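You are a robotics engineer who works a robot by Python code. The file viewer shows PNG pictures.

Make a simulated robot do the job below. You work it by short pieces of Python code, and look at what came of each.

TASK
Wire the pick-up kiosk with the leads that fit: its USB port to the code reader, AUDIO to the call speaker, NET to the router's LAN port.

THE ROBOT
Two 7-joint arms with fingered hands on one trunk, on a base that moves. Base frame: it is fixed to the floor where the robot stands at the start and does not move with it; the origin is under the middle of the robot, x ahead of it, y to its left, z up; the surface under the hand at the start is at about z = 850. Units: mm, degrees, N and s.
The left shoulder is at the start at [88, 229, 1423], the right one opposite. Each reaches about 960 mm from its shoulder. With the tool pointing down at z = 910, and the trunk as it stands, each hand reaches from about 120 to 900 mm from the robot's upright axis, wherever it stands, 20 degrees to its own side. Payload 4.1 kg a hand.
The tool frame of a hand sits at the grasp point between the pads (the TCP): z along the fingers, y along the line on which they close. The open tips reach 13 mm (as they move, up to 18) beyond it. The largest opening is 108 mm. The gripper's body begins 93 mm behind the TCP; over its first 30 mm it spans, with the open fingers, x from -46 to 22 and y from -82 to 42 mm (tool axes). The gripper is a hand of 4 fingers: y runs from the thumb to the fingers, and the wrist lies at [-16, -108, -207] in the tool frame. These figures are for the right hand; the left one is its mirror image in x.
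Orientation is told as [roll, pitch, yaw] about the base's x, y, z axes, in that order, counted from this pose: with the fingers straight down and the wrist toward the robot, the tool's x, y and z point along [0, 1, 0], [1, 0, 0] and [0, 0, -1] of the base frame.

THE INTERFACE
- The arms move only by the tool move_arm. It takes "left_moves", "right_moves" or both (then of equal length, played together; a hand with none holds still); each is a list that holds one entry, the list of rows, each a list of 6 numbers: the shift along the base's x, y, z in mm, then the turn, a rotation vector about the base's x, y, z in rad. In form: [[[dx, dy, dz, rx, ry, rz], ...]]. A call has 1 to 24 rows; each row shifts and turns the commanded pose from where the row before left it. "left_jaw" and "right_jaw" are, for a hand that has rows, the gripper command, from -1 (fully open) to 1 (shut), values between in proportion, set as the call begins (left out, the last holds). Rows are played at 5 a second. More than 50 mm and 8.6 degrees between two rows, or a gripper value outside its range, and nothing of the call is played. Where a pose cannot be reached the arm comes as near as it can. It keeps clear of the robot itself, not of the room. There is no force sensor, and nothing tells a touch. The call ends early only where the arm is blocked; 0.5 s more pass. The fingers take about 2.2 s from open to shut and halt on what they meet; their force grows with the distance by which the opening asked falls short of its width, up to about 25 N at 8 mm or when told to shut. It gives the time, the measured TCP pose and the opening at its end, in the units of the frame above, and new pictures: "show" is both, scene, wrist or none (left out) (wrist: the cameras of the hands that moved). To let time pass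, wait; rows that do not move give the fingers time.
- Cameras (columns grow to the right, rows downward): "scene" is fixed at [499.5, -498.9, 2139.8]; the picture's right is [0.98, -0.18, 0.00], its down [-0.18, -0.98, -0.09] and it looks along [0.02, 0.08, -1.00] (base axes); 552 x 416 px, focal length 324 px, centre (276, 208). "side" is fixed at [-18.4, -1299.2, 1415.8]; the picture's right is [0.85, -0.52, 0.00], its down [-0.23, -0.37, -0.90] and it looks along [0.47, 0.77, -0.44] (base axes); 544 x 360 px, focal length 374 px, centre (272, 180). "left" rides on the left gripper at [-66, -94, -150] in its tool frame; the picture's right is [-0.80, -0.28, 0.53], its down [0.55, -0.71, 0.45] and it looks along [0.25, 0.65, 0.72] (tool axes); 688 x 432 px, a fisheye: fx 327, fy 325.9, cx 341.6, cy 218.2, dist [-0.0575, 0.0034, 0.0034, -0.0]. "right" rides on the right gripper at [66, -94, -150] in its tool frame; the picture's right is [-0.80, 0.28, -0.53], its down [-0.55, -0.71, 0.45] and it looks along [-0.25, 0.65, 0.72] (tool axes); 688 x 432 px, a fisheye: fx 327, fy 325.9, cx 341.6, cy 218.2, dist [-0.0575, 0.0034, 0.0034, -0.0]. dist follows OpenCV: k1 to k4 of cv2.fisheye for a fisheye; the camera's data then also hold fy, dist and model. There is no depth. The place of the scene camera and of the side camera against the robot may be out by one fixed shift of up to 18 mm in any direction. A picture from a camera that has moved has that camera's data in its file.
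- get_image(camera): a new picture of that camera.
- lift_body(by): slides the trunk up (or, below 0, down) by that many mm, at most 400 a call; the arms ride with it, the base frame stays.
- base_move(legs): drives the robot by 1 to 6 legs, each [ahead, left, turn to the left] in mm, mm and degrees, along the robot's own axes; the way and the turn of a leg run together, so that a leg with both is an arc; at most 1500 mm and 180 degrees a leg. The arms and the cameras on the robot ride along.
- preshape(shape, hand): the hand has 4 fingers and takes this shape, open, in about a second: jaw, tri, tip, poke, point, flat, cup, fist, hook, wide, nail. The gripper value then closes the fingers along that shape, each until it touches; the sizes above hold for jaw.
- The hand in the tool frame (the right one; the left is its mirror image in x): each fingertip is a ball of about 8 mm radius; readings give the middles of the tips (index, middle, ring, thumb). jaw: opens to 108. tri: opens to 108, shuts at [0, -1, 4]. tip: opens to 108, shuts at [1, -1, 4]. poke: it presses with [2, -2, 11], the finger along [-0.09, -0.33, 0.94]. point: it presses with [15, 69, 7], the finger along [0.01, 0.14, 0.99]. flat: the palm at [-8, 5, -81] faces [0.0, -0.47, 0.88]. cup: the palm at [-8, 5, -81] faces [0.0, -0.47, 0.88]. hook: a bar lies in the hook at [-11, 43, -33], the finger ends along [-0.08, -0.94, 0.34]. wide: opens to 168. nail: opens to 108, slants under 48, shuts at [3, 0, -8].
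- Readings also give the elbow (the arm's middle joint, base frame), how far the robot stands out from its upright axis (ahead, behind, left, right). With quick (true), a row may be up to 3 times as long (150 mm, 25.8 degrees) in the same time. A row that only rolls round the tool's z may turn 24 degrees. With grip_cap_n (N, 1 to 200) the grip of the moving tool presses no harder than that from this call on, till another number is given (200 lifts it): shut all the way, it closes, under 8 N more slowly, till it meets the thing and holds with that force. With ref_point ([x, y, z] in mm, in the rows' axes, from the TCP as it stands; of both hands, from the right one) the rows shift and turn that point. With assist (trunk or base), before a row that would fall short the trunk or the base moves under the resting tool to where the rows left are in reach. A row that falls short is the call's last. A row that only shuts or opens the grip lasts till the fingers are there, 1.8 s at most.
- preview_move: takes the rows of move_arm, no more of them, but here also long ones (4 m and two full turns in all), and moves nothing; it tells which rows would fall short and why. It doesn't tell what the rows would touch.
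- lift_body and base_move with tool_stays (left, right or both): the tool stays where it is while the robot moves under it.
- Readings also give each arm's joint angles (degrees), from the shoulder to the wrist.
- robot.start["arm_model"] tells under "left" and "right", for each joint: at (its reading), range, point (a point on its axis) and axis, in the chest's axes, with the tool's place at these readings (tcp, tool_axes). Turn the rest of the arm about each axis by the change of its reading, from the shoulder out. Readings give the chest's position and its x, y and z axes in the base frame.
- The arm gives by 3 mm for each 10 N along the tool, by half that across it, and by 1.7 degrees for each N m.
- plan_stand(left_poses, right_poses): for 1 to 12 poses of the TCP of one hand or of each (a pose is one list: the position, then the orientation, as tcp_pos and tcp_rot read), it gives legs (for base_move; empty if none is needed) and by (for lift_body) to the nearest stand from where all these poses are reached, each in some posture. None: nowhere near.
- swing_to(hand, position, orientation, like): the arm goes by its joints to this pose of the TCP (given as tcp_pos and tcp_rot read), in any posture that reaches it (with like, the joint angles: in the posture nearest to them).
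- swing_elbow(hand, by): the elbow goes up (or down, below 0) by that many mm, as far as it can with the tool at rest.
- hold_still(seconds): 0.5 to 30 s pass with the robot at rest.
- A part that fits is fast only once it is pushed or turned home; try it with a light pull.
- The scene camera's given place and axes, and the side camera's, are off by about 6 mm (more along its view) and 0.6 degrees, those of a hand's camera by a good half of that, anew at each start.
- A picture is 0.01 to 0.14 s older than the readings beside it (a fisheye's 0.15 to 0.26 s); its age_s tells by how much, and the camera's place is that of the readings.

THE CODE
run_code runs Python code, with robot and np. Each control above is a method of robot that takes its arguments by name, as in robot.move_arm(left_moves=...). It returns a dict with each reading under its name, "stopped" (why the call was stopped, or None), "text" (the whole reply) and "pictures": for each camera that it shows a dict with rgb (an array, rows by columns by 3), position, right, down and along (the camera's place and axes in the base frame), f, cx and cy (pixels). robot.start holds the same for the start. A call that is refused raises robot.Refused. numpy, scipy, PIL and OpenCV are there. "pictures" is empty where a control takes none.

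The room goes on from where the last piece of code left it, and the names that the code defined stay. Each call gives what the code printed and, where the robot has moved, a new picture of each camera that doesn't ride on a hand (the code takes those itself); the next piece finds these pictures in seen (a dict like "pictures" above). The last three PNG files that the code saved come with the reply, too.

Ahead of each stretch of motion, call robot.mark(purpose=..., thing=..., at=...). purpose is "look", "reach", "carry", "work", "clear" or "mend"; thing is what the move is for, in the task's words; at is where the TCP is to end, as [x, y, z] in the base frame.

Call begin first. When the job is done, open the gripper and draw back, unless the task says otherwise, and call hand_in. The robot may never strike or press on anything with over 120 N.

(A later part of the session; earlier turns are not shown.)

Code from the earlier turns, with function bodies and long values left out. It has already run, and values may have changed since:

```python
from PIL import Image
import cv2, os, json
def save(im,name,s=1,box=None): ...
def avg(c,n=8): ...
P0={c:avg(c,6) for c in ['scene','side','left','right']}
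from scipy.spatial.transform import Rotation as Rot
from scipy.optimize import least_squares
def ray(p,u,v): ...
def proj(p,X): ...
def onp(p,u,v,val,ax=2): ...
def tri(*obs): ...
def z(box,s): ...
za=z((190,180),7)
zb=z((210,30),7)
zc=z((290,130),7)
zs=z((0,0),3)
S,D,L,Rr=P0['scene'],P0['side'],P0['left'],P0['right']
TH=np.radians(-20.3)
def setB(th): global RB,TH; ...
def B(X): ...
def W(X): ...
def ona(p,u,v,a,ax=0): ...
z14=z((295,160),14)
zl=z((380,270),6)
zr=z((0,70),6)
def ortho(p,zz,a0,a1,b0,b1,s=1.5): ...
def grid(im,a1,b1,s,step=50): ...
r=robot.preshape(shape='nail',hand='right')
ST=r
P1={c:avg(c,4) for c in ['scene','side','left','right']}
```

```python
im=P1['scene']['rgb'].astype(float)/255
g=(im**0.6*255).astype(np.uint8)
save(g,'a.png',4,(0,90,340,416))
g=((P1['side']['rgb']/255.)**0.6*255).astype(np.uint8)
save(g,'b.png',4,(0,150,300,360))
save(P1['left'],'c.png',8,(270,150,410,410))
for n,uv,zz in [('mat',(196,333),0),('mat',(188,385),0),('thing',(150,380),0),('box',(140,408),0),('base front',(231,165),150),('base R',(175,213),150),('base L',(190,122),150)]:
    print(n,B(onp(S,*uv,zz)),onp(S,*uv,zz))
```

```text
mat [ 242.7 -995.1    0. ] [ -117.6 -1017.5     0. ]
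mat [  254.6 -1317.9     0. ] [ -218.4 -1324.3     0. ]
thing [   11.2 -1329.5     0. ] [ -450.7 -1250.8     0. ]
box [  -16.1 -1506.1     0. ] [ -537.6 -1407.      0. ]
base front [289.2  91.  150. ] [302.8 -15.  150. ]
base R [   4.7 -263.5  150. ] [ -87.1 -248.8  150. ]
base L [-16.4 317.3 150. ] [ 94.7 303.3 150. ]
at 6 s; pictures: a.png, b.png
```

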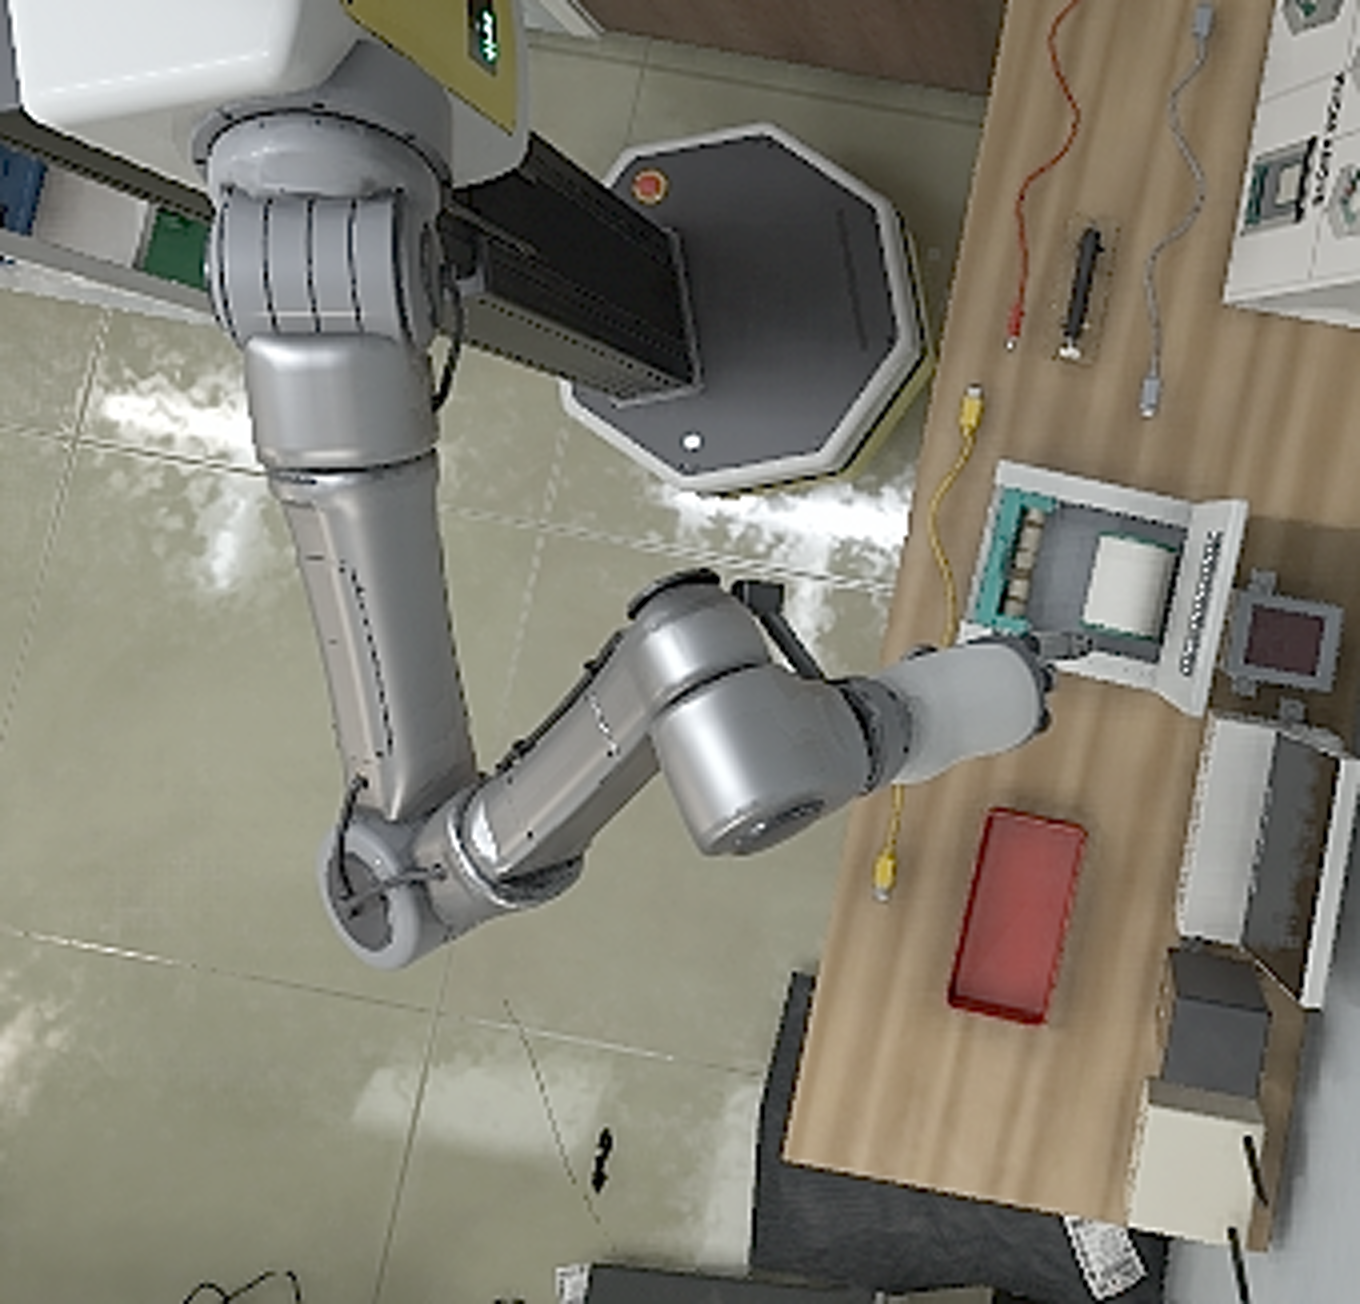

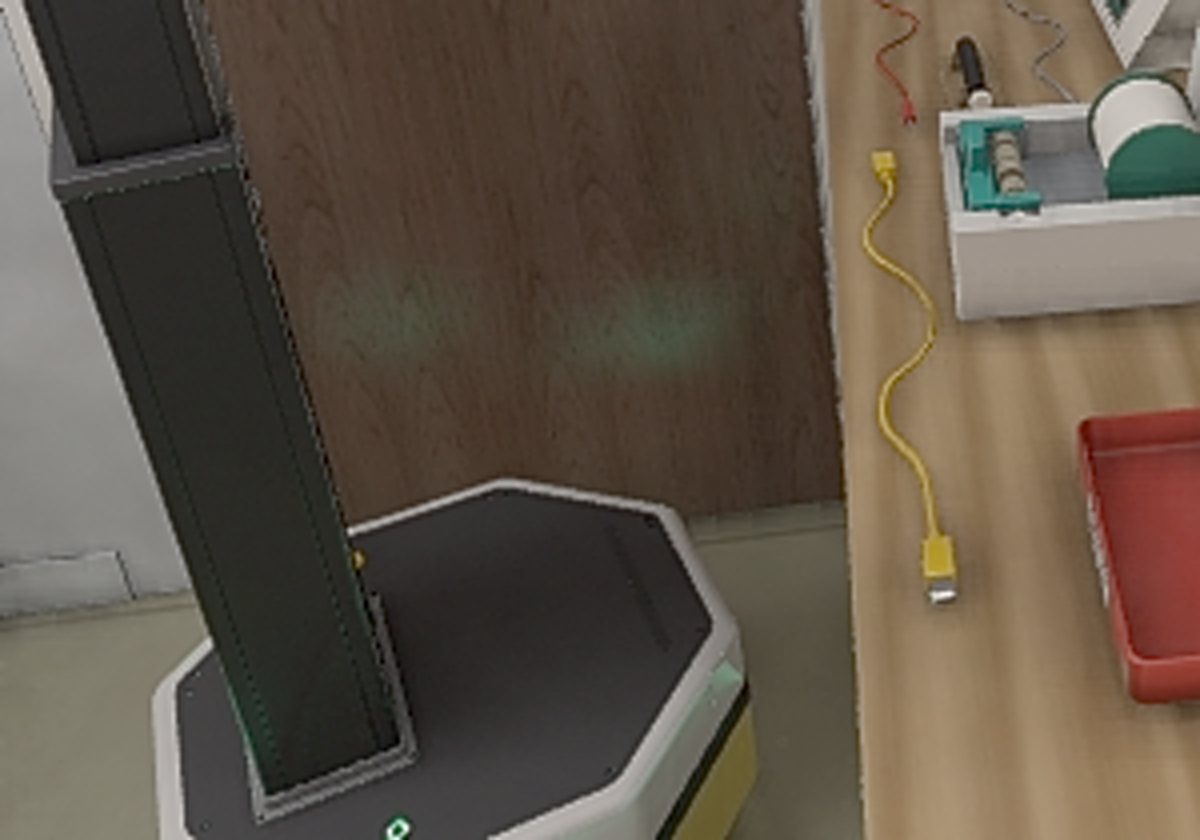

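```python
AM=robot.start['arm_model']
R0=np.array([[0,1,0],[1,0,0],[0,0,-1.]]).T
def fk(h,q,pts=False):
    m=AM[h];R=np.eye(3);t=np.zeros(3);Ps=[]
    for i in range(7):
        p=np.array(m['point'][i]);Ps.append(R@p+t)
        ax=np.array(m['axis'][i]);ax=ax/np.linalg.norm(ax)
        Ri=Rot.from_rotvec(ax*np.radians(q[i]-m['at'][i])).as_matrix()
        t=R@(p-Ri@p)+t;R=R@Ri
    T=R@np.array(m['tcp'])+t;Rt=R@np.array(m['tool_axes']).T
    return (T,Rt,np.array(Ps)) if pts else (T,Rt)
def RT(roll=0,pitch=0,yaw=0):  # tool axes in bench frame
    return Rot.from_euler('xyz',[roll,pitch,yaw],degrees=True).as_matrix()@R0
def chest(stand):
    a,b,hd,zc_=stand
    Rc=Rot.from_euler('z',hd,degrees=True).as_matrix()
    return np.array([a,b,zc_])+Rc@np.array([4,-4,0]),Rc
def ik(h,stand,p,R,q0,w=0.02):
    c,Rc=chest(stand);pt=Rc.T@(np.array(p,float)-c);Rt=Rc.T@R
    rg=np.array(AM[h]['range']);mid=rg.mean(1);hw=(rg[:,1]-rg[:,0])/2
    def f(q):
        T,Rq=fk(h,q)
        return np.r_[T-pt,200*Rot.from_matrix(Rq@Rt.T).as_rotvec(),w*(q-q0),3*((q-mid)/hw)**4]
    s=least_squares(f,np.clip(q0,rg[:,0]+1,rg[:,1]-1),bounds=(rg[:,0],rg[:,1]),max_nfev=60)
    q=s.x;T,Rq,Ps=fk(h,q,True)
    return q,np.linalg.norm(s.fun[:6]),np.min(np.minimum(q-rg[:,0],rg[:,1]-q)),Ps@Rc.T+c
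qL=np.array(AM['left']['at']);qR=np.array(AM['right']['at'])
for stand in [(80,-450,0,1390),(80,-550,20,1390),(80,-600,0,1390),(80,-550,20,1300)]:
    print(stand)
    for n,p,yw in [('pick grey',[640,-115,860],0),('pick red',[497,-70,860],0),('pick yel',[470,-600,860],0),('reader',[740,-321,891],90),('usb',[740,-435,888],90),('net',[740,-558,885],90),('lan',[740,-779,877],90)]:
        q,e,m,Ps=ik('left',stand,p,RT(0,0,yw),qL)
        print('  L',n,q,round(e,1),round(m),'elb',Ps[3],'wr',Ps[5])
for stand in [(80,-450,0,1390),(80,-300,-20,1390)]:
    print(stand)
    for n,p,yw in [('pick yel',[463,-167,860],0),('usb',[740,-435,888],-90),('net',[740,-558,885],-90),('lan',[740,-779,877],-90)]:
        q,e,m,Ps=ik('right',stand,p,RT(0,0,yw),qR)
        print('  R',n,q,round(e,1),round(m),'elb',Ps[3],'wr',Ps[5])
Image.open('c.png').save('c2.png')
```

```text
(80, -450, 0, 1390)
  L pick grey [ 44.2  65.1 -97.3 101.4  -0.7 -39.6 105.9] 0.0 43 elb [ 357.7   97.9 1279.4] wr [ 531.8  -98.9 1066.9]
  L pick red [ 30.3  77.7 -97.6 113.5 -22.6 -41.9 117.9] 0.0 30 elb [ 266.3  146.7 1306.5] wr [ 388.8  -53.9 1066.9]
  L pick yel [  58.7    1.9 -112.    99.    18.8  -91.9  129.4] 0.0 23 elb [ 471.8 -280.3 1173.5] wr [ 361.9 -583.8 1066.9]
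  L reader [  73.2   17.3 -105.6   67.6   73.6  -88.7  162.8] 0.1 9 elb [ 535.2 -210.  1283.7] wr [ 723.9 -429.1 1097.9]
  L usb [  73.8   -2.1 -105.9   43.8   78.7  -90.3  156.9] 0.1 15 elb [ 506.2 -333.4 1258.8] wr [ 723.9 -543.1 1094.9]
  L net [  75.   -20.4 -115.    21.2   88.6  -84.   151.7] 33.2 3 elb [ 443.9 -435.9 1247.8] wr [ 687.8 -633.8 1107.6]
  L lan [  77.3  -23.  -102.6   32.5   75.2  -71.9  165.4] 136.3 0 elb [ 435.9 -455.7 1263.7] wr [ 618.2 -717.4 1135.4]
(80, -550, 20, 1390)
  L pick grey [ 55.7  48.  -99.3  83.1  17.5 -25.8  81.3] 0.0 48 elb [ 272.1    4.9 1259.8] wr [ 531.8  -98.9 1066.9]
  L pick red [ 42.6  65.2 -94.3  99.4  -1.3 -25.7  88.7] 0.0 45 elb [ 148.    59.5 1275. ] wr [ 388.8  -53.9 1066.9]
  L pick yel [  56.5    1.4 -113.4  100.5   10.5  -84.3  114.8] 0.0 24 elb [ 380.9 -258.6 1161.1] wr [ 361.8 -583.8 1066.9]
  L reader [  72.2   -5.7 -105.1   36.3   67.4  -83.2  137.8] 0.1 17 elb [ 434.8 -317.3 1246.3] wr [ 723.7 -429.1 1097.9]
  L usb [  74.9  -22.2 -122.1   21.4   86.7  -79.   138. ] 15.0 1 elb [ 412.2 -420.9 1244. ] wr [ 704.1 -533.6 1101.1]
  L net [  74.9  -23.  -106.    33.    69.7  -81.1  149.4] 51.8 0 elb [ 411.7 -430.7 1250.7] wr [ 665.8 -617.3 1114.1]
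  L lan [ 75.7 -23.  -99.8  49.4  62.  -70.5 164.2] 155.6 0 elb [ 414.1 -432.7 1257.6] wr [ 601.5 -693.7 1136.8]
(80, -600, 0, 1390)
  L pick grey [ 31.8  73.4 -83.   88.9   1.5 -18.9  95.1] 0.0 55 elb [ 290.9  -16.2 1289.2] wr [ 531.8  -98.9 1066.9]
  L pick red [ -5.2  79.6 -51.2  98.6 -12.4 -15.8  94.1] 0.1 45 elb [ 149.7   10.5 1294.9] wr [ 388.9  -53.9 1066.9]
  L pick yel [  47.8   24.7 -109.8  115.6    1.9  -92.5  121.3] 0.0 22 elb [ 443.8 -266.4 1149.9] wr [ 361.9 -583.8 1066.9]
  L reader [  66.7   35.4 -100.6   78.1   62.7  -87.1  157.2] 0.1 15 elb [ 510.7 -234.2 1283.5] wr [ 723.9 -429.1 1097.9]
  L usb [  71.2   21.9 -103.9   70.9   70.2  -88.8  162. ] 0.1 10 elb [ 532.  -326.6 1280.2] wr [ 723.9 -543.1 1094.9]
  L net [  74.     3.  -106.5   51.1   78.2  -89.4  159.5] 0.1 13 elb [ 518.3 -452.1 1265.6] wr [ 723.9 -666.1 1091.9]
  L lan [  75.5  -23.  -112.2   22.8   85.2  -80.   156. ] 63.9 0 elb [ 433.3 -600.4 1250.7] wr [ 660.1 -819.  1112.5]
(80, -550, 20, 1300)
  L pick grey [  65.1   55.7 -101.8   96.7   25.4  -31.1   79.4] 0.0 45 elb [ 269.5   30.1 1241.7] wr [ 531.8  -98.9 1066.9]
  L pick red [  53.8   74.  -100.   112.9    7.5  -29.8   85.9] 0.0 31 elb [ 144.    77.5 1260.8] wr [ 388.8  -53.9 1066.9]
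  L pick yel [  74.6    1.3 -113.   114.6   23.8  -88.4  125.7] 0.0 24 elb [ 441.8 -271.  1174.7] wr [ 361.9 -583.8 1066.9]
  L reader [  85.9    4.6 -108.6   59.6   78.8  -86.6  146.8] 0.0 25 elb [ 463.3 -266.4 1252.5] wr [ 723.8 -429.1 1097.9]
  L usb [  84.5  -12.7 -105.6   40.1   79.6  -91.2  143.3] 0.1 10 elb [ 449.4 -376.7 1218.9] wr [ 723.7 -543.1 1095. ]
  L net [  84.6  -23.  -101.    34.1   75.9  -90.2  146.8] 30.6 0 elb [ 426.5 -441.9 1209.9] wr [ 688.3 -637.7 1103.7]
  L lan [ 88.  -23.  -96.1  51.6  72.6 -76.5 163.6] 135.0 0 elb [ 429.8 -447.3 1228.9] wr [ 616.2 -717.4 1126.7]
(80, -450, 0, 1390)
  R pick yel [ 34.8 -19.2 -90.2  66.6  -3.1 -89.1 100. ] 0.1 4 elb [ 328.6 -519.  1093.2] wr [ 354.8 -183.4 1067. ]
  R usb [ 69.5 -13.3 -96.7  23.1  68.5 -91.8 147.1] 1.2 10 elb [ 463.7 -508.5 1231.5] wr [ 722.5 -327.9 1095.6]
  R net [  45.8   -0.2  -45.1   50.2    6.9 -108.2  132.5] 0.1 7 elb [ 438.9 -628.1 1134.3] wr [ 723.8 -449.9 1091.9]
  R lan [  32.9   12.3  -23.1   61.7   -9.9 -101.2  110.1] 0.0 14 elb [ 393.4 -736.9 1091.8] wr [ 723.8 -670.9 1084. ]
(80, -300, -20, 1390)
  R pick yel [ 15.8 -12.  -85.7  82.  -20.7 -82.4  72.7] 0.1 11 elb [ 192.8 -475.8 1036.1] wr [ 354.8 -183.3 1067. ]
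  R usb [  74.3  -20.7 -119.7   21.4   84.2  -79.3  137. ] 11.8 2 elb [ 413.8 -440.2 1242.6] wr [ 708.2 -334.  1099.9]
  R net [ 61.8  -7.8 -73.6  28.   32.9 -87.3 126.5] 0.2 15 elb [ 410.4 -527.9 1203.2] wr [ 723.5 -449.9 1092.1]
  R lan [ 62.6   7.5 -84.6  22.4  47.2 -70.6 114.2] 0.5 20 elb [ 409.1 -628.3 1214.1] wr [ 723.1 -670.8 1084.1]
at 6 s; pictures: none, as the robot has not moved
```

```python
save(P1['left'],'c.png',6,(270,150,410,410))
for stand in [(110,-600,-20,1300),(110,-680,-20,1300),(110,-680,0,1300),(110,-680,0,1220),(110,-600,-35,1300)]:
    print(stand)
    for n,p,yw in [('pick grey',[640,-115,860],0),('reader',[740,-321,891],90),('usb',[740,-435,888],90),('net',[740,-558,885],90),('spk',[740,-667,881],90),('lan',[740,-779,877],90)]:
        q,e,m,Ps=ik('left',stand,p,RT(0,0,yw),qL)
        print('  L',n,q,round(e,1),round(m),'elb',Ps[3],'wr',Ps[5])
for stand in [(110,-450,0,1300),(110,-300,0,1300),(110,-450,20,1300),(110,-600,0,1300)]:
    print(stand)
    for n,p,yw in [('usb',[740,-435,888],-90),('aud',[740,-495,888],-90),('net',[740,-558,885],-90),('spk',[740,-667,881],-90),('lan',[740,-779,877],-90)]:
        q,e,m,Ps=ik('right',stand,p,RT(0,0,yw),np.array([70,20,-100,70,70,-88,150.]))
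        print('  R',n,q,round(e,1),round(m),'elb',Ps[3],'wr',Ps[5])
```

```text
(110, -600, -20, 1300)
  L pick grey [ 10.2 104.9 -81.   99.5 -58.3 -17.7 172. ] 0.5 0 elb [ 402.1  -50.9 1369.4] wr [ 531.9  -99.6 1067. ]
  L reader [ 64.1  73.  -99.2 113.9  65.9 -90.5 172. ] 0.1 0 elb [ 584.9 -184.4 1294.8] wr [ 723.9 -429.1 1097.9]
  L usb [ 101.2   39.8 -147.   104.1  103.   -57.4  172. ] 22.0 0 elb [ 649.7 -431.1 1406.2] wr [ 752.7 -542.1 1097.5]
  L net [ 104.5   20.8 -147.    94.4  119.7  -56.4  172. ] 11.6 0 elb [ 624.  -557.  1396.6] wr [ 738.8 -668.2 1092.9]
  L spk [ 103.7    9.  -143.    80.6  127.5  -63.1  172. ] 0.2 0 elb [ 592.9 -625.2 1366.8] wr [ 724.1 -775.2 1087.9]
  L lan [  89.9    4.  -119.1   55.2  110.9  -87.9  172. ] 0.1 0 elb [ 584.3 -636.9 1273.4] wr [ 723.9 -887.2 1083.9]
(110, -680, -20, 1300)
  L pick grey [  53.5  105.6 -120.   104.3  140.8   17.2  -25.7] 0.2 23 elb [ 420.6 -142.6 1387. ] wr [ 531.7  -98.6 1066.8]
  L reader [ 59.2  81.  -98.3 112.9  61.6 -85.3 164.9] 0.1 7 elb [ 548.8 -221.1 1307.5] wr [ 723.9 -429.1 1097.9]
  L usb [ 56.4  68.8 -87.  113.   64.4 -98.5 172. ] 0.2 0 elb [ 585.8 -272.2 1254.5] wr [ 724.  -543.1 1095. ]
  L net [ 102.2   32.7 -147.   100.9  109.3  -56.7  172. ] 20.0 0 elb [ 645.3 -558.4 1402.4] wr [ 750.2 -667.1 1093.7]
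  L spk [ 104.7   16.5 -147.    91.2  123.   -56.7  172. ] 7.7 0 elb [ 614.  -662.5 1389. ] wr [ 733.6 -776.8 1088.6]
  L lan [ 101.     7.4 -138.9   74.3  126.1  -68.5  172. ] 0.2 0 elb [ 590.9 -711.4 1346.4] wr [ 724.1 -887.2 1083.9]
(110, -680, 0, 1300)
  L pick grey [ 32.7  88.7 -82.9  96.    9.8 -10.9  88.9] 0.1 48 elb [ 276.5  -68.3 1287.7] wr [ 531.9  -98.9 1066.9]
  L reader [  74.3   52.9 -104.1   97.9   65.6  -87.8  158.3] 0.1 14 elb [ 515.2 -227.9 1282.1] wr [ 723.9 -429.1 1097.9]
  L usb [  80.    40.2 -107.3   96.1   73.6  -89.7  167.3] 0.1 5 elb [ 558.5 -309.2 1284.8] wr [ 723.9 -543.1 1094.9]
  L net [  96.1   18.2 -125.5   86.9   96.6  -75.   172. ] 0.3 0 elb [ 584.5 -473.1 1340. ] wr [ 724.2 -666.1 1092. ]
  L spk [  92.5    6.  -117.2   71.3   98.6  -84.4  170. ] 0.1 2 elb [ 572.1 -546.2 1294.8] wr [ 723.9 -775.1 1087.9]
  L lan [  84.   -14.2 -106.2   36.2   90.1  -96.7  157.8] 0.2 9 elb [ 510.2 -650.6 1213.8] wr [ 723.7 -887.  1084. ]
(110, -680, 0, 1220)
  L pick grey [  53.6   97.8 -100.7  105.7   21.7  -11.9   82. ] 0.0 38 elb [ 268.7  -70.4 1280.6] wr [ 531.8  -98.9 1066.9]
  L reader [  86.4   57.2 -109.7  104.7   73.7  -88.   158.1] 0.1 14 elb [ 512.7 -225.4 1276.9] wr [ 723.9 -429.1 1097.9]
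  L usb [  93.2   43.2 -113.5  102.8   83.4  -87.3  167.5] 0.1 5 elb [ 558.3 -314.6 1291.5] wr [ 723.9 -543.1 1094.9]
  L net [ 102.4   24.3 -120.5   93.7   98.8  -80.7  171.1] 0.1 1 elb [ 578.7 -449.6 1316.2] wr [ 723.9 -666.1 1091.9]
  L spk [ 105.5    8.  -121.4   78.6  110.3  -81.1  168.4] 0.1 4 elb [ 565.2 -558.2 1301.9] wr [ 723.9 -775.1 1087.9]
  L lan [  99.1   -7.6 -112.6   52.   107.5  -94.   162.5] 0.1 9 elb [ 534.4 -639.9 1229.4] wr [ 723.8 -887.1 1083.9]
(110, -600, -35, 1300)
  L pick grey [  54.5  112.3 -147.   105.   -51.4  -33.3  172. ] 36.2 0 elb [ 504.8 -137.6 1409.7] wr [ 540.4 -147.3 1078.6]
  L reader [ 25.6  90.4 -65.7 121.4  61.4 -91.3 172. ] 0.2 0 elb [ 586.4 -182.7 1293.3] wr [ 724.  -429.1 1098. ]
  L usb [  20.4   69.6  -45.   118.6   57.5 -115.   172. ] 4.1 0 elb [ 596.4 -230.4 1168.9] wr [ 725.7 -539.5 1095.6]
  L net [  99.7   43.9 -147.   102.7  113.9  -58.6  172. ] 34.1 0 elb [ 683.5 -548.5 1402.7] wr [ 768.2 -669.4 1092.6]
  L spk [ 101.5   27.4 -147.    91.7  127.1  -59.3  172. ] 19.7 0 elb [ 645.7 -651.7 1388.9] wr [ 748.4 -780.1 1088.1]
  L lan [ 100.9   13.2 -146.7   75.5  136.6  -64.6  172. ] 0.2 0 elb [ 595.6 -726.  1356.9] wr [ 724.1 -887.2 1083.9]
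(110, -450, 0, 1300)
  R usb [  88.7    4.  -109.    66.4   92.9  -91.8  169.2] 0.1 3 elb [ 567.3 -578.3 1270. ] wr [ 723.9 -326.8 1095. ]
  R aud [  87.3   13.4 -108.4   77.4   88.6  -91.1  171.7] 0.1 0 elb [ 580.8 -640.  1278.8] wr [ 723.9 -386.8 1095. ]
  R net [  82.9   22.8 -105.1   85.4   81.3  -93.2  171.8] 0.1 0 elb [ 581.6 -708.  1269.3] wr [ 723.9 -449.9 1092. ]
  R spk [  75.1   37.  -100.    93.7   70.4  -95.5  167.1] 0.1 5 elb [ 557.9 -811.4 1251.8] wr [ 723.8 -558.9 1088. ]
  R lan [ 67.8  49.1 -95.3  96.1  61.7 -93.9 158.3] 0.1 14 elb [ 515.3 -893.3 1241.9] wr [ 723.8 -670.9 1084. ]
(110, -300, 0, 1300)
  R usb [  81.6   26.7 -104.1   88.5   79.   -93.9  171.3] 0.1 1 elb [ 578.9 -585.4 1269.4] wr [ 723.9 -326.9 1095. ]
  R aud [  77.7   34.7 -101.5   93.2   73.3  -95.1  168.7] 0.1 3 elb [ 565.8 -642.4 1262. ] wr [ 723.9 -386.9 1095. ]
  R net [ 73.3  42.1 -98.7  95.8  67.7 -95.3 164.5] 0.1 8 elb [ 544.7 -694.7 1253.3] wr [ 723.8 -449.9 1092. ]
  R spk [ 66.3  53.  -94.1  96.3  59.9 -92.6 154.9] 0.0 17 elb [ 500.  -766.1 1245.4] wr [ 723.8 -558.9 1088. ]
  R lan [ 60.   61.3 -89.8  91.3  55.  -86.  143.6] 0.0 28 elb [ 455.9 -814.  1243.2] wr [ 723.8 -670.8 1084. ]
(110, -450, 20, 1300)
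  R usb [ 106.2   12.6 -147.    88.8  126.7  -57.   172. ] 2.4 0 elb [ 600.7 -444.2 1391.4] wr [ 726.8 -326.3 1095.2]
  R aud [ 104.9   20.9 -147.    94.9  119.9  -56.2  172. ] 11.6 0 elb [ 623.9 -494.6 1400.2] wr [ 738.7 -384.7 1096. ]
  R net [  50.5   49.   -69.7  104.2   61.6 -115.   172. ] 9.7 0 elb [ 605.7 -768.4 1163. ] wr [ 730.  -456.2 1092.7]
  R spk [  50.9   63.7  -78.5  111.2   62.2 -104.5  172. ] 0.2 0 elb [ 586.9 -845.6 1218.1] wr [ 723.9 -558.9 1088. ]
  R lan [ 47.5  76.  -82.5 111.8  58.6 -93.3 164.6] 0.1 7 elb [ 547.6 -907.6 1259. ] wr [ 723.8 -670.9 1084. ]
(110, -600, 0, 1300)
  R usb [  84.2  -23.  -102.    24.1   85.9  -95.8  154.2] 22.3 0 elb [ 472.3 -586.2 1207.4] wr [ 701.  -350.7 1104.6]
  R aud [  83.3  -15.2 -101.1   34.2   85.5  -99.2  156.7] 0.2 8 elb [ 505.9 -626.3 1211.9] wr [ 723.7 -387.  1095.1]
  R net [  87.6   -0.6 -107.7   59.5   92.5  -93.5  167.1] 0.1 5 elb [ 556.3 -702.1 1255.3] wr [ 723.9 -449.9 1092. ]
  R spk [  84.7   16.6 -106.7   79.9   84.9  -92.2  171.9] 0.1 0 elb [ 581.7 -814.7 1268.7] wr [ 723.9 -558.9 1088. ]
  R lan [  76.8   32.1 -101.1   90.9   73.1  -95.3  169.1] 0.1 3 elb [ 567.8 -927.9 1250.7] wr [ 723.9 -670.9 1084. ]
at 6 s; pictures: c.png
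```

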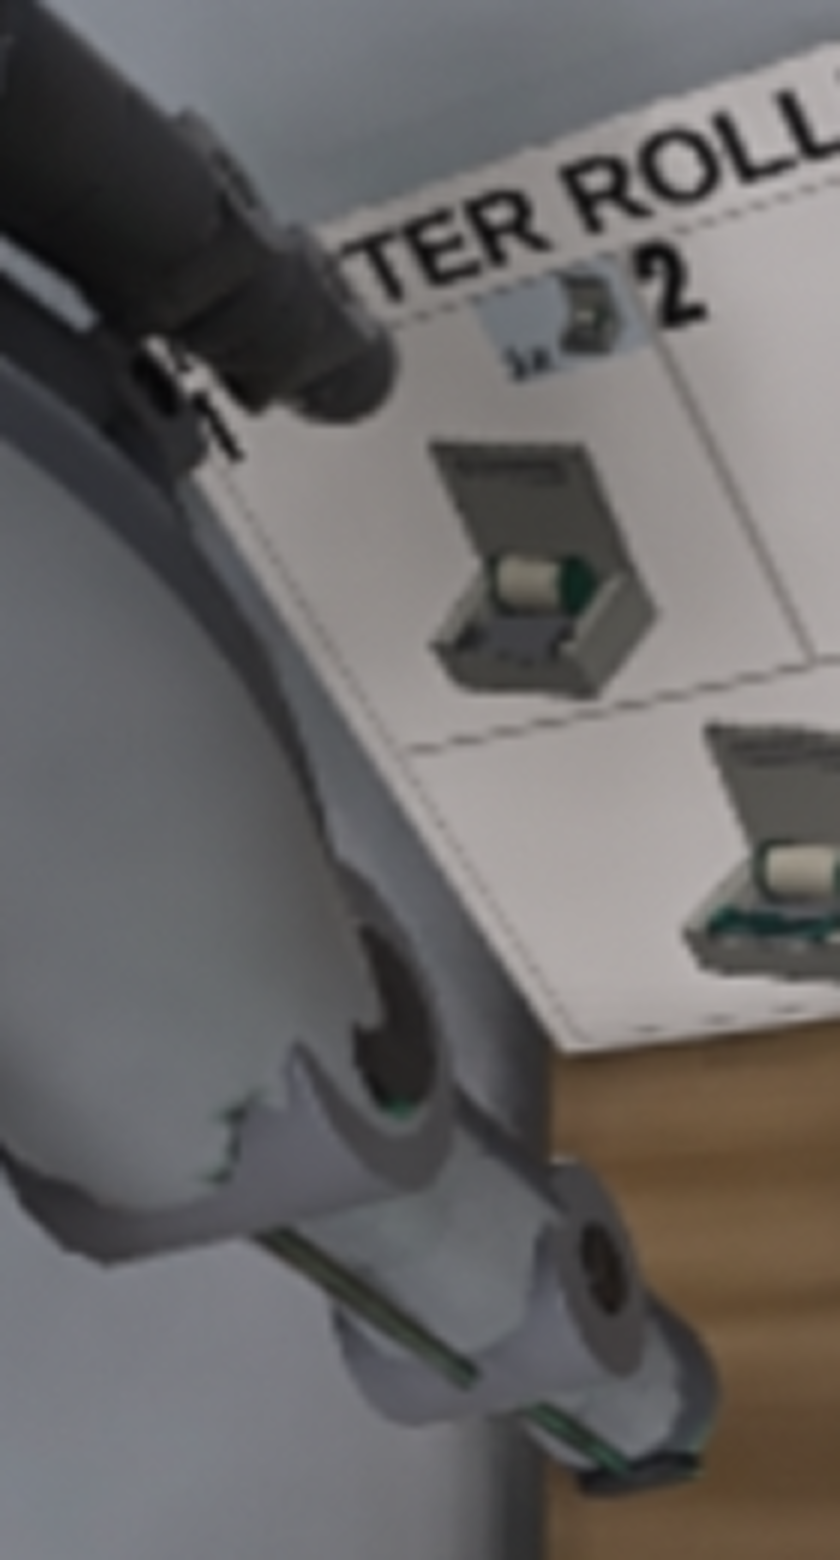

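```python
def best(h,stand,p,R,seeds):
    o=[ik(h,stand,p,R,np.array(s,float),w=0.005) for s in seeds]
    o.sort(key=lambda x:(x[1]>1,-x[2])); return o[0]
sL=[[73,17,-105,67,73,-88,155],[44,65,-97,101,0,-40,105]]
for stand in [(60,-550,10,1350),(40,-550,0,1350),(80,-560,15,1300),(30,-500,0,1300),(60,-620,5,1300),(100,-600,20,1300)]:
    print(stand)
    for h,n,p,yw in [('left','pick grey',[640,-115,860],0),('left','high',[600,-150,1420],0),('left','reader',[745,-321,891],90),('left','usb',[745,-435,888],90),('left','aud',[745,-495,888],90),('right','push0',[620,-440,875],90),('right','push1',[620,-315,875],90),('right','view',[650,-540,900],50)]:
        q,e,m,Ps=best(h,stand,p,RT(0,0,yw),sL if h=='left' else [qR,[40,50,-30,90,0,-20,0]])
        print('  ',h[0],n,q,round(e,1),round(m),'elb',Ps[3],'wr',Ps[5])
```

```text
(60, -550, 10, 1350)
   l pick grey [ 40.6  60.3 -76.4  94.5  24.4 -35.2  66.5] 0.0 49 elb [ 249.    22.7 1212.4] wr [ 531.8  -98.9 1066.9]
   l high [105.9  86.6 -75.6 116.9  93.6 -73.2  46.9] 0.0 27 elb [ 206.5   31.5 1528.9] wr [ 491.8 -133.9 1626.9]
   l reader [ 72.1  14.2 -96.   58.3  63.3 -91.6 146.1] 0.0 23 elb [ 467.2 -254.7 1235.6] wr [ 728.9 -429.2 1097.9]
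   l usb [ 73.9  -3.7 -96.9  39.1  66.8 -92.3 144. ] 0.0 19 elb [ 458.4 -373.5 1221.8] wr [ 728.8 -543.1 1094.9]
   l aud [  77.7  -17.1 -114.5   21.5   86.6  -85.9  139.7] 7.5 6 elb [ 431.7 -456.9 1223.8] wr [ 719.2 -597.8 1098. ]
   r push0 [ 39.1  25.8 -55.6  95.5  58.8 -58.9 -20. ] 0.0 49 elb [ 455.6 -839.8 1093.3] wr [ 636.1 -548.2 1082. ]
   r push1 [ 54.1  14.7 -70.7  79.6  62.2 -47.4 -10.6] 0.0 38 elb [ 501.7 -733.4 1141.7] wr [ 636.1 -423.2 1082. ]
   r view [ 27.8  33.8 -49.8 108.8  29.9 -62.6  22.7] 0.0 35 elb [ 401.5 -913.5 1073.1] wr [ 592.8 -633.2 1107. ]
(40, -550, 0, 1350)
   l pick grey [ 31.4  70.1 -71.5  96.7  20.1 -32.   74.2] 0.0 47 elb [ 262.8   24.3 1234.5] wr [ 531.8  -98.9 1066.9]
   l high [101.8  98.8 -72.3 119.3  93.7 -76.5  46.1] 0.0 25 elb [ 212.8   30.6 1510.9] wr [ 491.8 -133.9 1626.9]
   l reader [ 68.9  28.2 -93.9  67.8  63.5 -92.6 150.7] 0.0 21 elb [ 486.  -234.7 1243.1] wr [ 728.9 -429.2 1097.9]
   l usb [ 73.2  13.  -97.9  55.2  70.6 -93.  152.7] 0.0 19 elb [ 493.3 -339.3 1240. ] wr [ 728.9 -543.2 1094.9]
   l aud [ 74.1   1.9 -98.1  40.8  72.3 -93.2 149. ] 0.0 22 elb [ 477.2 -411.2 1228.9] wr [ 728.9 -603.2 1094.9]
   r push0 [ 53.1  17.1 -67.9  81.5  70.6 -51.5 -25.8] 0.0 40 elb [ 441.  -824.9 1141. ] wr [ 636.1 -548.2 1082. ]
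   r push1 [ 64.9   0.9 -78.1  61.1  79.7 -42.5 -24.5] 0.0 24 elb [ 457.9 -699.1 1183.8] wr [ 636.1 -423.2 1082. ]
   r view [ 37.9  24.  -55.7  97.1  34.9 -60.2  16.9] 0.0 47 elb [ 373.7 -894.1 1083.9] wr [ 592.8 -633.2 1107. ]
(80, -560, 15, 1300)
   l pick grey [ 47.8  61.5 -79.3 100.6  30.  -38.5  63.4] 0.0 43 elb [ 242.5   29.6 1193.6] wr [ 531.8  -98.9 1066.9]
   l high [112.7  80.8 -76.2 110.2  99.2 -75.8  42.4] 0.0 34 elb [ 204.8   11.8 1505.7] wr [ 491.8 -133.9 1626.9]
   l reader [  81.2   14.1 -102.1   66.9   72.   -91.2  149.3] 0.0 23 elb [ 478.4 -243.1 1242. ] wr [ 728.9 -429.2 1097.9]
   l usb [  83.6   -1.5 -103.3   53.1   77.8  -92.8  149.9] 0.0 21 elb [ 480.3 -347.9 1230.3] wr [ 728.9 -543.1 1094.9]
   l aud [  82.2  -13.4 -100.9   36.3   76.1  -94.6  144.4] 0.1 10 elb [ 459.  -422.  1207.5] wr [ 728.7 -603.1 1095. ]
   r push0 [ 38.4  33.8 -54.8 108.3  56.5 -61.2  -8.5] 0.0 36 elb [ 504.  -864.1 1062.3] wr [ 636.1 -548.2 1082. ]
   r push1 [ 53.1  22.4 -68.   93.1  56.6 -52.6   0.8] 0.0 45 elb [ 548.1 -754.2 1100.8] wr [ 636.1 -423.2 1082. ]
   r view [ 28.2  43.  -50.7 120.7  29.7 -66.9  33.9] 0.0 23 elb [ 458.6 -942.8 1057.3] wr [ 592.8 -633.3 1107. ]
(30, -500, 0, 1300)
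   l pick grey [ 36.6  70.8 -71.8 105.7  23.5 -41.8  74.9] 0.0 38 elb [ 270.9   72.3 1202.8] wr [ 531.8  -98.9 1066.9]
   l high [115.1  91.6 -79.2 115.4  96.5 -81.1  50.3] 0.0 29 elb [ 237.    55.7 1494.6] wr [ 491.8 -133.9 1626.9]
   l reader [  79.8   24.6 -102.9   68.4   76.7  -91.1  153.9] 0.0 18 elb [ 497.7 -226.6 1252. ] wr [ 728.9 -429.2 1097.9]
   l usb [  82.3    7.5 -105.    50.9   83.3  -92.3  152.2] 0.0 20 elb [ 489.5 -340.4 1235.9] wr [ 728.9 -543.2 1094.9]
   l aud [  80.2   -9.  -104.1   23.4   82.8  -93.5  141. ] 0.8 14 elb [ 445.4 -436.2 1199.3] wr [ 727.8 -602.5 1095.2]
   r push0 [ 54.1  25.3 -64.4  90.5  74.1 -55.8 -25. ] 0.0 48 elb [ 436.2 -825.9 1114.3] wr [ 636.1 -548.2 1082. ]
   r push1 [ 63.3  10.5 -71.9  75.3  75.2 -49.7 -20.3] 0.0 34 elb [ 460.8 -713.5 1138.1] wr [ 636.1 -423.2 1082. ]
   r view [ 40.6  32.5 -53.5 104.2  42.3 -62.3  16.9] 0.0 40 elb [ 373.6 -893.1 1068.8] wr [ 592.8 -633.2 1107. ]
(60, -620, 5, 1300)
   l pick grey [ 37.9  74.8 -73.4  98.   33.5 -28.6  61.6] 0.0 46 elb [ 240.5  -19.6 1226.2] wr [ 531.8  -98.9 1066.9]
   l high [109.8  95.6 -76.2 107.3  99.8 -79.   33.3] 0.0 36 elb [ 197.7  -36.  1477.8] wr [ 491.8 -133.9 1626.9]
   l reader [ 75.3  34.1 -98.5  77.4  67.3 -91.3 149.9] 0.0 22 elb [ 481.8 -241.4 1245.3] wr [ 728.9 -429.1 1097.9]
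   l usb [  80.9   20.8 -103.5   71.1   76.1  -91.5  155.8] 0.0 16 elb [ 506.3 -333.3 1251.9] wr [ 728.9 -543.1 1094.9]
   l aud [  82.4   12.8 -103.8   64.4   79.3  -92.6  156.3] 0.1 16 elb [ 508.2 -387.3 1246.5] wr [ 728.9 -603.1 1094.9]
   r push0 [ 56.6  18.6 -69.5  88.7  65.3 -52.2 -10.6] 0.0 42 elb [ 497.5 -860.9 1112.7] wr [ 636.1 -548.2 1082. ]
   r push1 [ 69.5   2.1 -79.1  66.2  75.3 -42.7 -10.4] 0.0 25 elb [ 502.7 -729.9 1161.7] wr [ 636.1 -423.2 1082. ]
   r view [ 43.8  27.  -61.4 104.8  32.3 -65.   33.1] 0.0 39 elb [ 450.5 -940.7 1065.9] wr [ 592.8 -633.3 1107. ]
(100, -600, 20, 1300)
   l pick grey [ 47.5  58.4 -75.5  97.4  36.4 -37.6  52.1] 0.0 47 elb [ 223.3   -7.1 1181.1] wr [ 531.8  -98.9 1066.9]
   l high [110.8  78.4 -74.4 106.5 100.6 -74.7  36.3] 0.0 38 elb [ 191.5  -21.7 1502.3] wr [ 491.8 -133.9 1626.9]
   l reader [  81.2   13.5 -101.9   68.3   69.4  -90.5  147.1] 0.0 24 elb [ 470.  -253.7 1240.4] wr [ 728.9 -429.2 1097.9]
   l usb [  83.9   -0.7 -103.2   58.3   75.4  -92.4  150. ] 0.0 22 elb [ 481.1 -349.4 1233.7] wr [ 728.9 -543.1 1094.9]
   l aud [  83.7  -10.2 -101.9   47.5   75.9  -94.2  147.9] 0.1 13 elb [ 472.6 -410.6 1219.5] wr [ 728.8 -603.1 1094.9]
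   r push0 [ 36.1  34.2 -54.8 111.3  50.8 -61.7  -1.6] 0.0 33 elb [ 538.7 -875.5 1053.6] wr [ 636.1 -548.2 1082. ]
   r push1 [ 51.7  23.1 -68.   94.8  51.6 -53.1   7.6] 0.0 46 elb [ 580.4 -761.1 1095.1] wr [ 636.1 -423.2 1082. ]
   r view [ 27.3  44.5 -53.4 124.   24.4 -68.9  42.3] 0.0 20 elb [ 505.7 -958.9 1059.1] wr [ 592.8 -633.3 1107. ]
at 6 s; pictures: none, as the robot has not moved
```

```python
def leg_to(st,a,b,hd):
    x,y,h=st['robot x, y, heading'];T=W([a,b,0])[:2];h1=hd+np.degrees(TH)
    d=Rot.from_euler('z',-h,degrees=True).as_matrix()[:2,:2]@(T-[x,y]);t=np.radians(h1-h)
    V=np.eye(2) if abs(t)<1e-4 else np.array([[np.sin(t),-(1-np.cos(t))],[1-np.cos(t),np.sin(t)]])/t
    u=np.linalg.solve(V,d);return [float(u[0]),float(u[1]),float(h1-h)]
def pose(h,st=None):
    st=st or ST
    return B(st[h+'_tcp_pos']), RB.T@Rot.from_euler('xyz',st[h+'_tcp_rot'],degrees=True).as_matrix()@R0
def eul(R): return Rot.from_matrix(R@R0.T).as_euler('xyz',degrees=True)
def rep(st=None):
    st=st or ST
    for h in ['left','right']:
        p,R=pose(h,st);print(h,p,eul(R),'w',st[h+'_width'],'q',np.array(st[h+'_joint angles']),'elb',B(st[h+'_elbow']))
    x,y,hh=st['robot x, y, heading'];print('stand',B([x,y,0])[:2],round(hh-np.degrees(TH),1),'chest z',st['chest position'][2],'t',st['time'],'stopped',st['stopped'])
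def mark(p,t,at): robot.mark(purpose=p,thing=t,at=[float(v) for v in W(at)])
mark('reach','USB lead',[640,-115,858])
lg=leg_to(ST,55,-590,5);print(lg)
ST=robot.base_move(legs=[lg]);rep()
P2={c:avg(c,4) for c in ['left','right']}
save(P2['left'],'a.png',2);save(P2['right'],'b.png',2)
```

```text
[-76.43412189638309, -590.4857839868456, -15.200000000000001]
left [ 709.8 -576.5 1280.5] [0.  0.2 5. ] w 103.7 q [ 126.1   34.4 -117.   109.5   76.3  -51.3  107.1] elb [ 431.5 -310.8 1649.3]
right [  500.3 -1102.1  1270.7] [0.  0.  4.9] w 100.0 q [-19.5  68.8  48.  134.6  78.7 -89.8  23.7] elb [  116.6 -1193.1  1279. ]
stand [  57.9 -592.9] 4.9 chest z 1389.3 t 10.1 stopped None
at 12 s; pictures: scene, side, a.png, b.png
```

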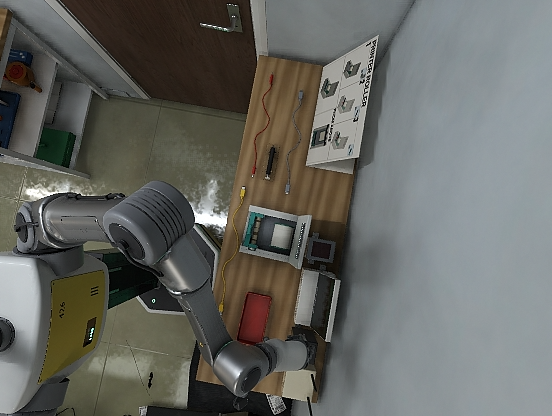

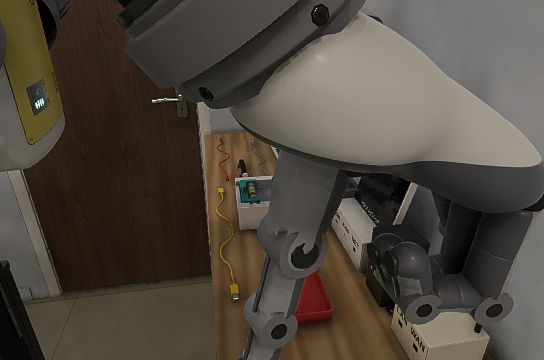

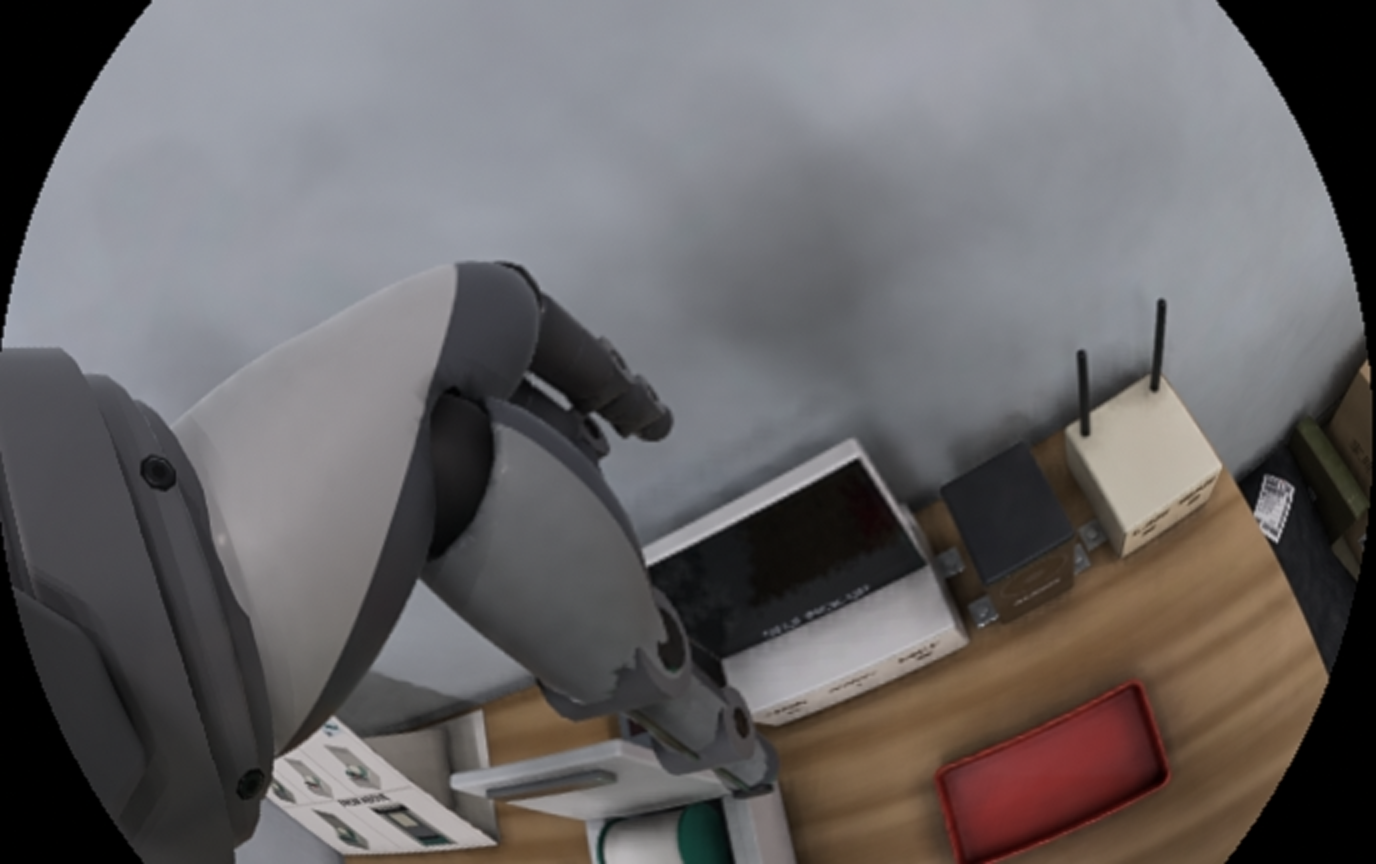

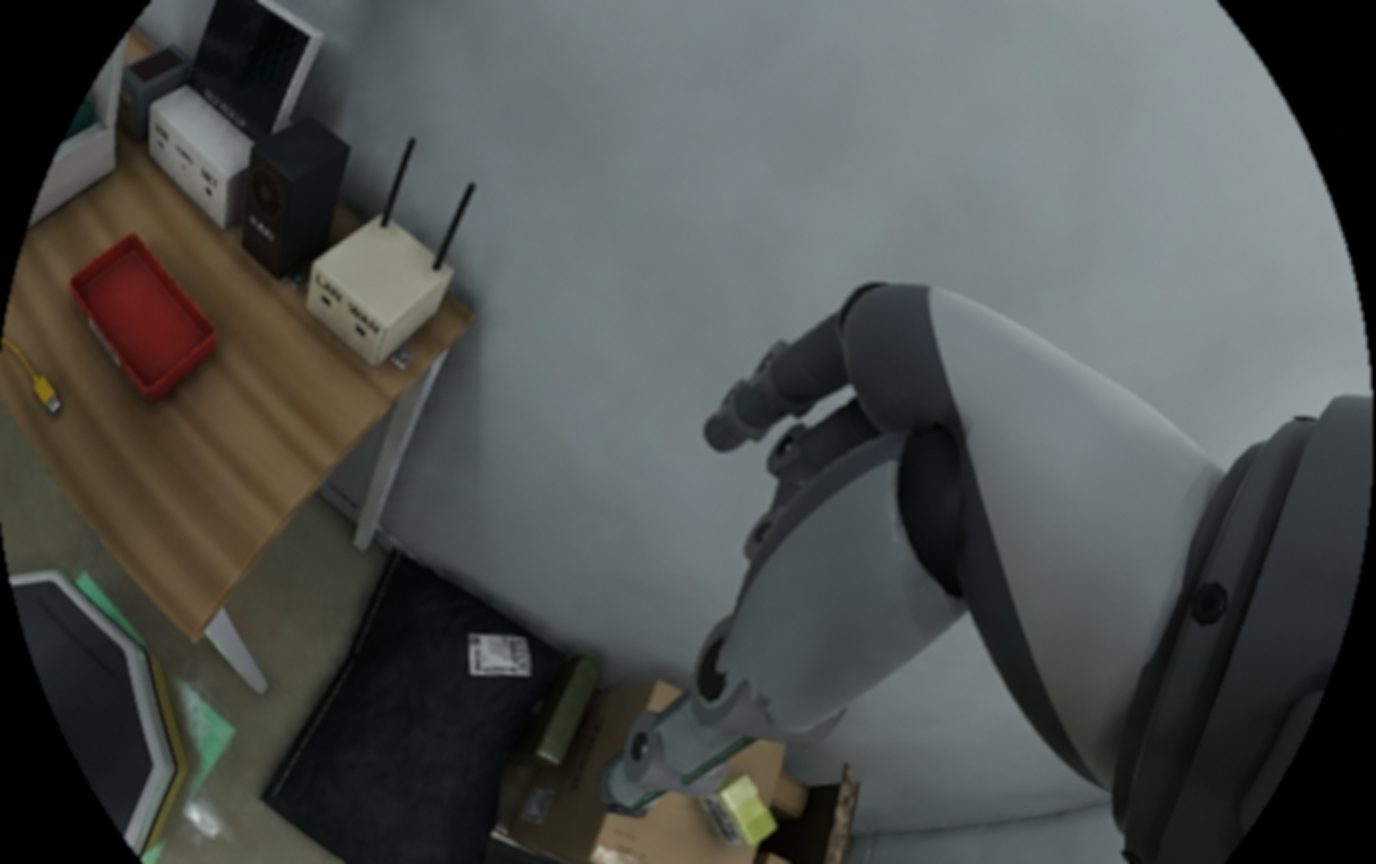

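```python
from scipy.spatial.transform import Slerp
from scipy.interpolate import PchipInterpolator
CMD={}
def sync(hs=('left','right')):
    for h in hs: CMD[h]=pose(h)
sync()
def plan(h,wps,n=None,step=42,ang=7.5,ease=True):
    ps=[CMD[h][0]]+[np.array(w[0],float) for w in wps];Rs=[CMD[h][1]]
    for w in wps: Rs.append(Rs[-1] if len(w)<2 or w[1] is None else w[1])
    rr=Rot.from_matrix(np.array(Rs))
    d=[max(np.linalg.norm(ps[i+1]-ps[i])/step,np.degrees((rr[i+1]*rr[i].inv()).magnitude())/ang,1e-3) for i in range(len(wps))]
    s=np.r_[0,np.cumsum(d)]
    need=int(np.ceil(s[-1]*(1.08 if len(wps)>1 else 1)))
    if n is None: return need
    u=np.linspace(0,s[-1],n+1);u[-1]=s[-1]
    Pp=PchipInterpolator(s,np.array(ps))(u);Rq=Slerp(s,rr)(u)
    rows=[[*map(float,W(Pp[i+1]-Pp[i])),*map(float,W((Rq[i+1]*Rq[i].inv()).as_rotvec()))] for i in range(n)]
    return rows,(ps[-1],Rs[-1])
LOG=[]
def go(left=None,right=None,lj=None,rj=None,step=42,ang=7.5,nmin=1,preview=False,quiet=False,**kw):
    global ST
    Wp={h:w for h,w in [('left',left),('right',right)] if w}
    n=max([nmin]+[plan(h,w,None,step,ang) for h,w in Wp.items()])
    pl={h:plan(h,w,n,step,ang) for h,w in Wp.items()}
    if preview:
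        r=robot.preview_move(**{h+'_moves':[pl[h][0][:24]] for h in pl});print(n,r['text']);return
    for k in range(0,n,24):
        a={h+'_moves':[pl[h][0][k:k+24]] for h in pl}
        if lj is not None:a['left_jaw']=lj
        if rj is not None:a['right_jaw']=rj
        ST=robot.move_arm(**a,**kw)
        if ST['stopped']: print('STOPPED',ST['stopped']);print(ST['text']);sync(pl.keys());return
    for h in pl: CMD[h]=pl[h][1]
    if not quiet:
        for h in pl:
            p,R=pose(h);print(h,p,eul(R),'dev',p-CMD[h][0],np.degrees(Rot.from_matrix(R@CMD[h][1].T).as_rotvec()),'w',ST[h+'_width'],'q',np.array(ST[h+'_joint angles']))
        ex=[l for l in ST['text'].split('\n') if ':' not in l or l.split(':')[0] not in ST]
        if ex: print(ex)
def jaw(w): return float(1-2*w/108)
PIC={}
def shot(name,cams=('left','right'),n=4):
    for c in cams:
        p=avg(c,n);p['st']=ST;PIC[name+c[0]]=p
    return [PIC[name+c[0]] for c in cams]
A=dict(left=[([640,-330,1230],RT(0,0,2)),([625,-130,1130],RT(0,0,0))],right=[([560,-740,1080],RT(0,0,35))])
go(**A,preview=True)
```

```text
13 right hand would fall short: row 12, 13 (row 12: joint 1, 2 at its end (1 is at the shoulder); short by 8.0 mm and 0.0 degrees; another posture of the arm reaches the last pose; with assist the robot looks for a place from which the rows are in reach)
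left fingertips at the last pose, as now bent (base frame): [[595.0, -361.0, 1127.0], [539.0, -328.0, 1182.0], [541.0, -311.0, 1190.0], [484.0, -311.0, 1129.0]]
right fingertips at the last pose, as now bent (base frame): [[326.0, -872.0, 1077.0], [266.0, -900.0, 1131.0], [267.0, -917.0, 1139.0], [210.0, -911.0, 1078.0]]
at 14 s; pictures: scene, side
```

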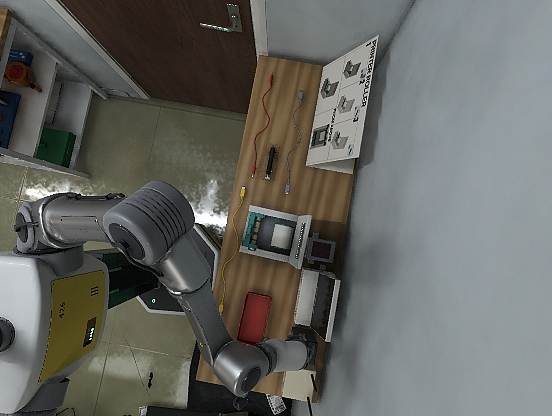

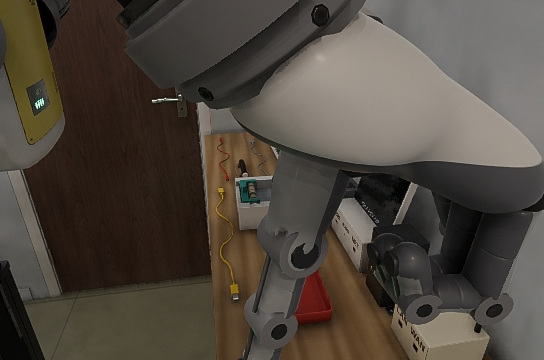

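```python
def stand_now():
    x,y,hh=ST['robot x, y, heading'];p=B([x,y,0]);return (p[0],p[1],hh-np.degrees(TH),ST['chest position'][2])
def swing(h,p,R,like):
    global ST
    ST=robot.swing_to(hand=h,position=[float(v) for v in W(p)],orientation=[float(v) for v in eul(RB@R)],like=[float(v) for v in like])
    CMD[h]=(np.array(p,float),R);rep()
go(left=A['left'],lj=jaw(32))
q,e,m,Ps=ik('right',stand_now(),[580,-740,1060],RT(0,0,35),np.array([45,45,-62,100,25,-65,35.]),w=0.02);print(q,e,m,Ps[3])
mark('reach','printer in front of the code reader',[620,-440,880])
swing('right',[580,-740,1060],RT(0,0,35),q)
l,r=shot('A');save(l,'a.png',2);save(r,'b.png',2);print(ST['left_fingertips'])
```

```text
left [ 627. -131. 1132.] [ 0.1 -0.3 -0.1] dev [ 2. -1.  2.] [ 0.1 -0.3 -0.1] w 32.2 q [  93.    89.5 -123.   118.8   40.1  -28.7   76.4]
[ 33.2  63.8 -56.8 136.6  32.4 -63.9  51. ] 0.05084703314033366 7.364957550391608 [  355.7 -1124.   1256.1]
left [ 626.4 -129.3 1130.3] [ 0.  -0.3 -0.1] w 32.2 q [  93.    89.7 -122.9  119.    40.   -28.8   76.5] elb [ 240.    -3.2 1509.7]
right [ 579.3 -739.6 1059.4] [-0.   0.3 34.8] w 100.0 q [ 32.3  63.2 -55.1 137.2  32.7 -65.5  50.4] elb [  352.3 -1126.2  1248.3]
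stand [  57.9 -592.8] 4.9 chest z 1390.1 t 23.5 stopped None
[[0.0, 23.9, -8.4], [9.2, -4.6, -51.4], [26.9, -7.3, -59.2], [-0.2, -23.4, -9.9]]
at 25 s; pictures: scene, side, a.png, b.png
```

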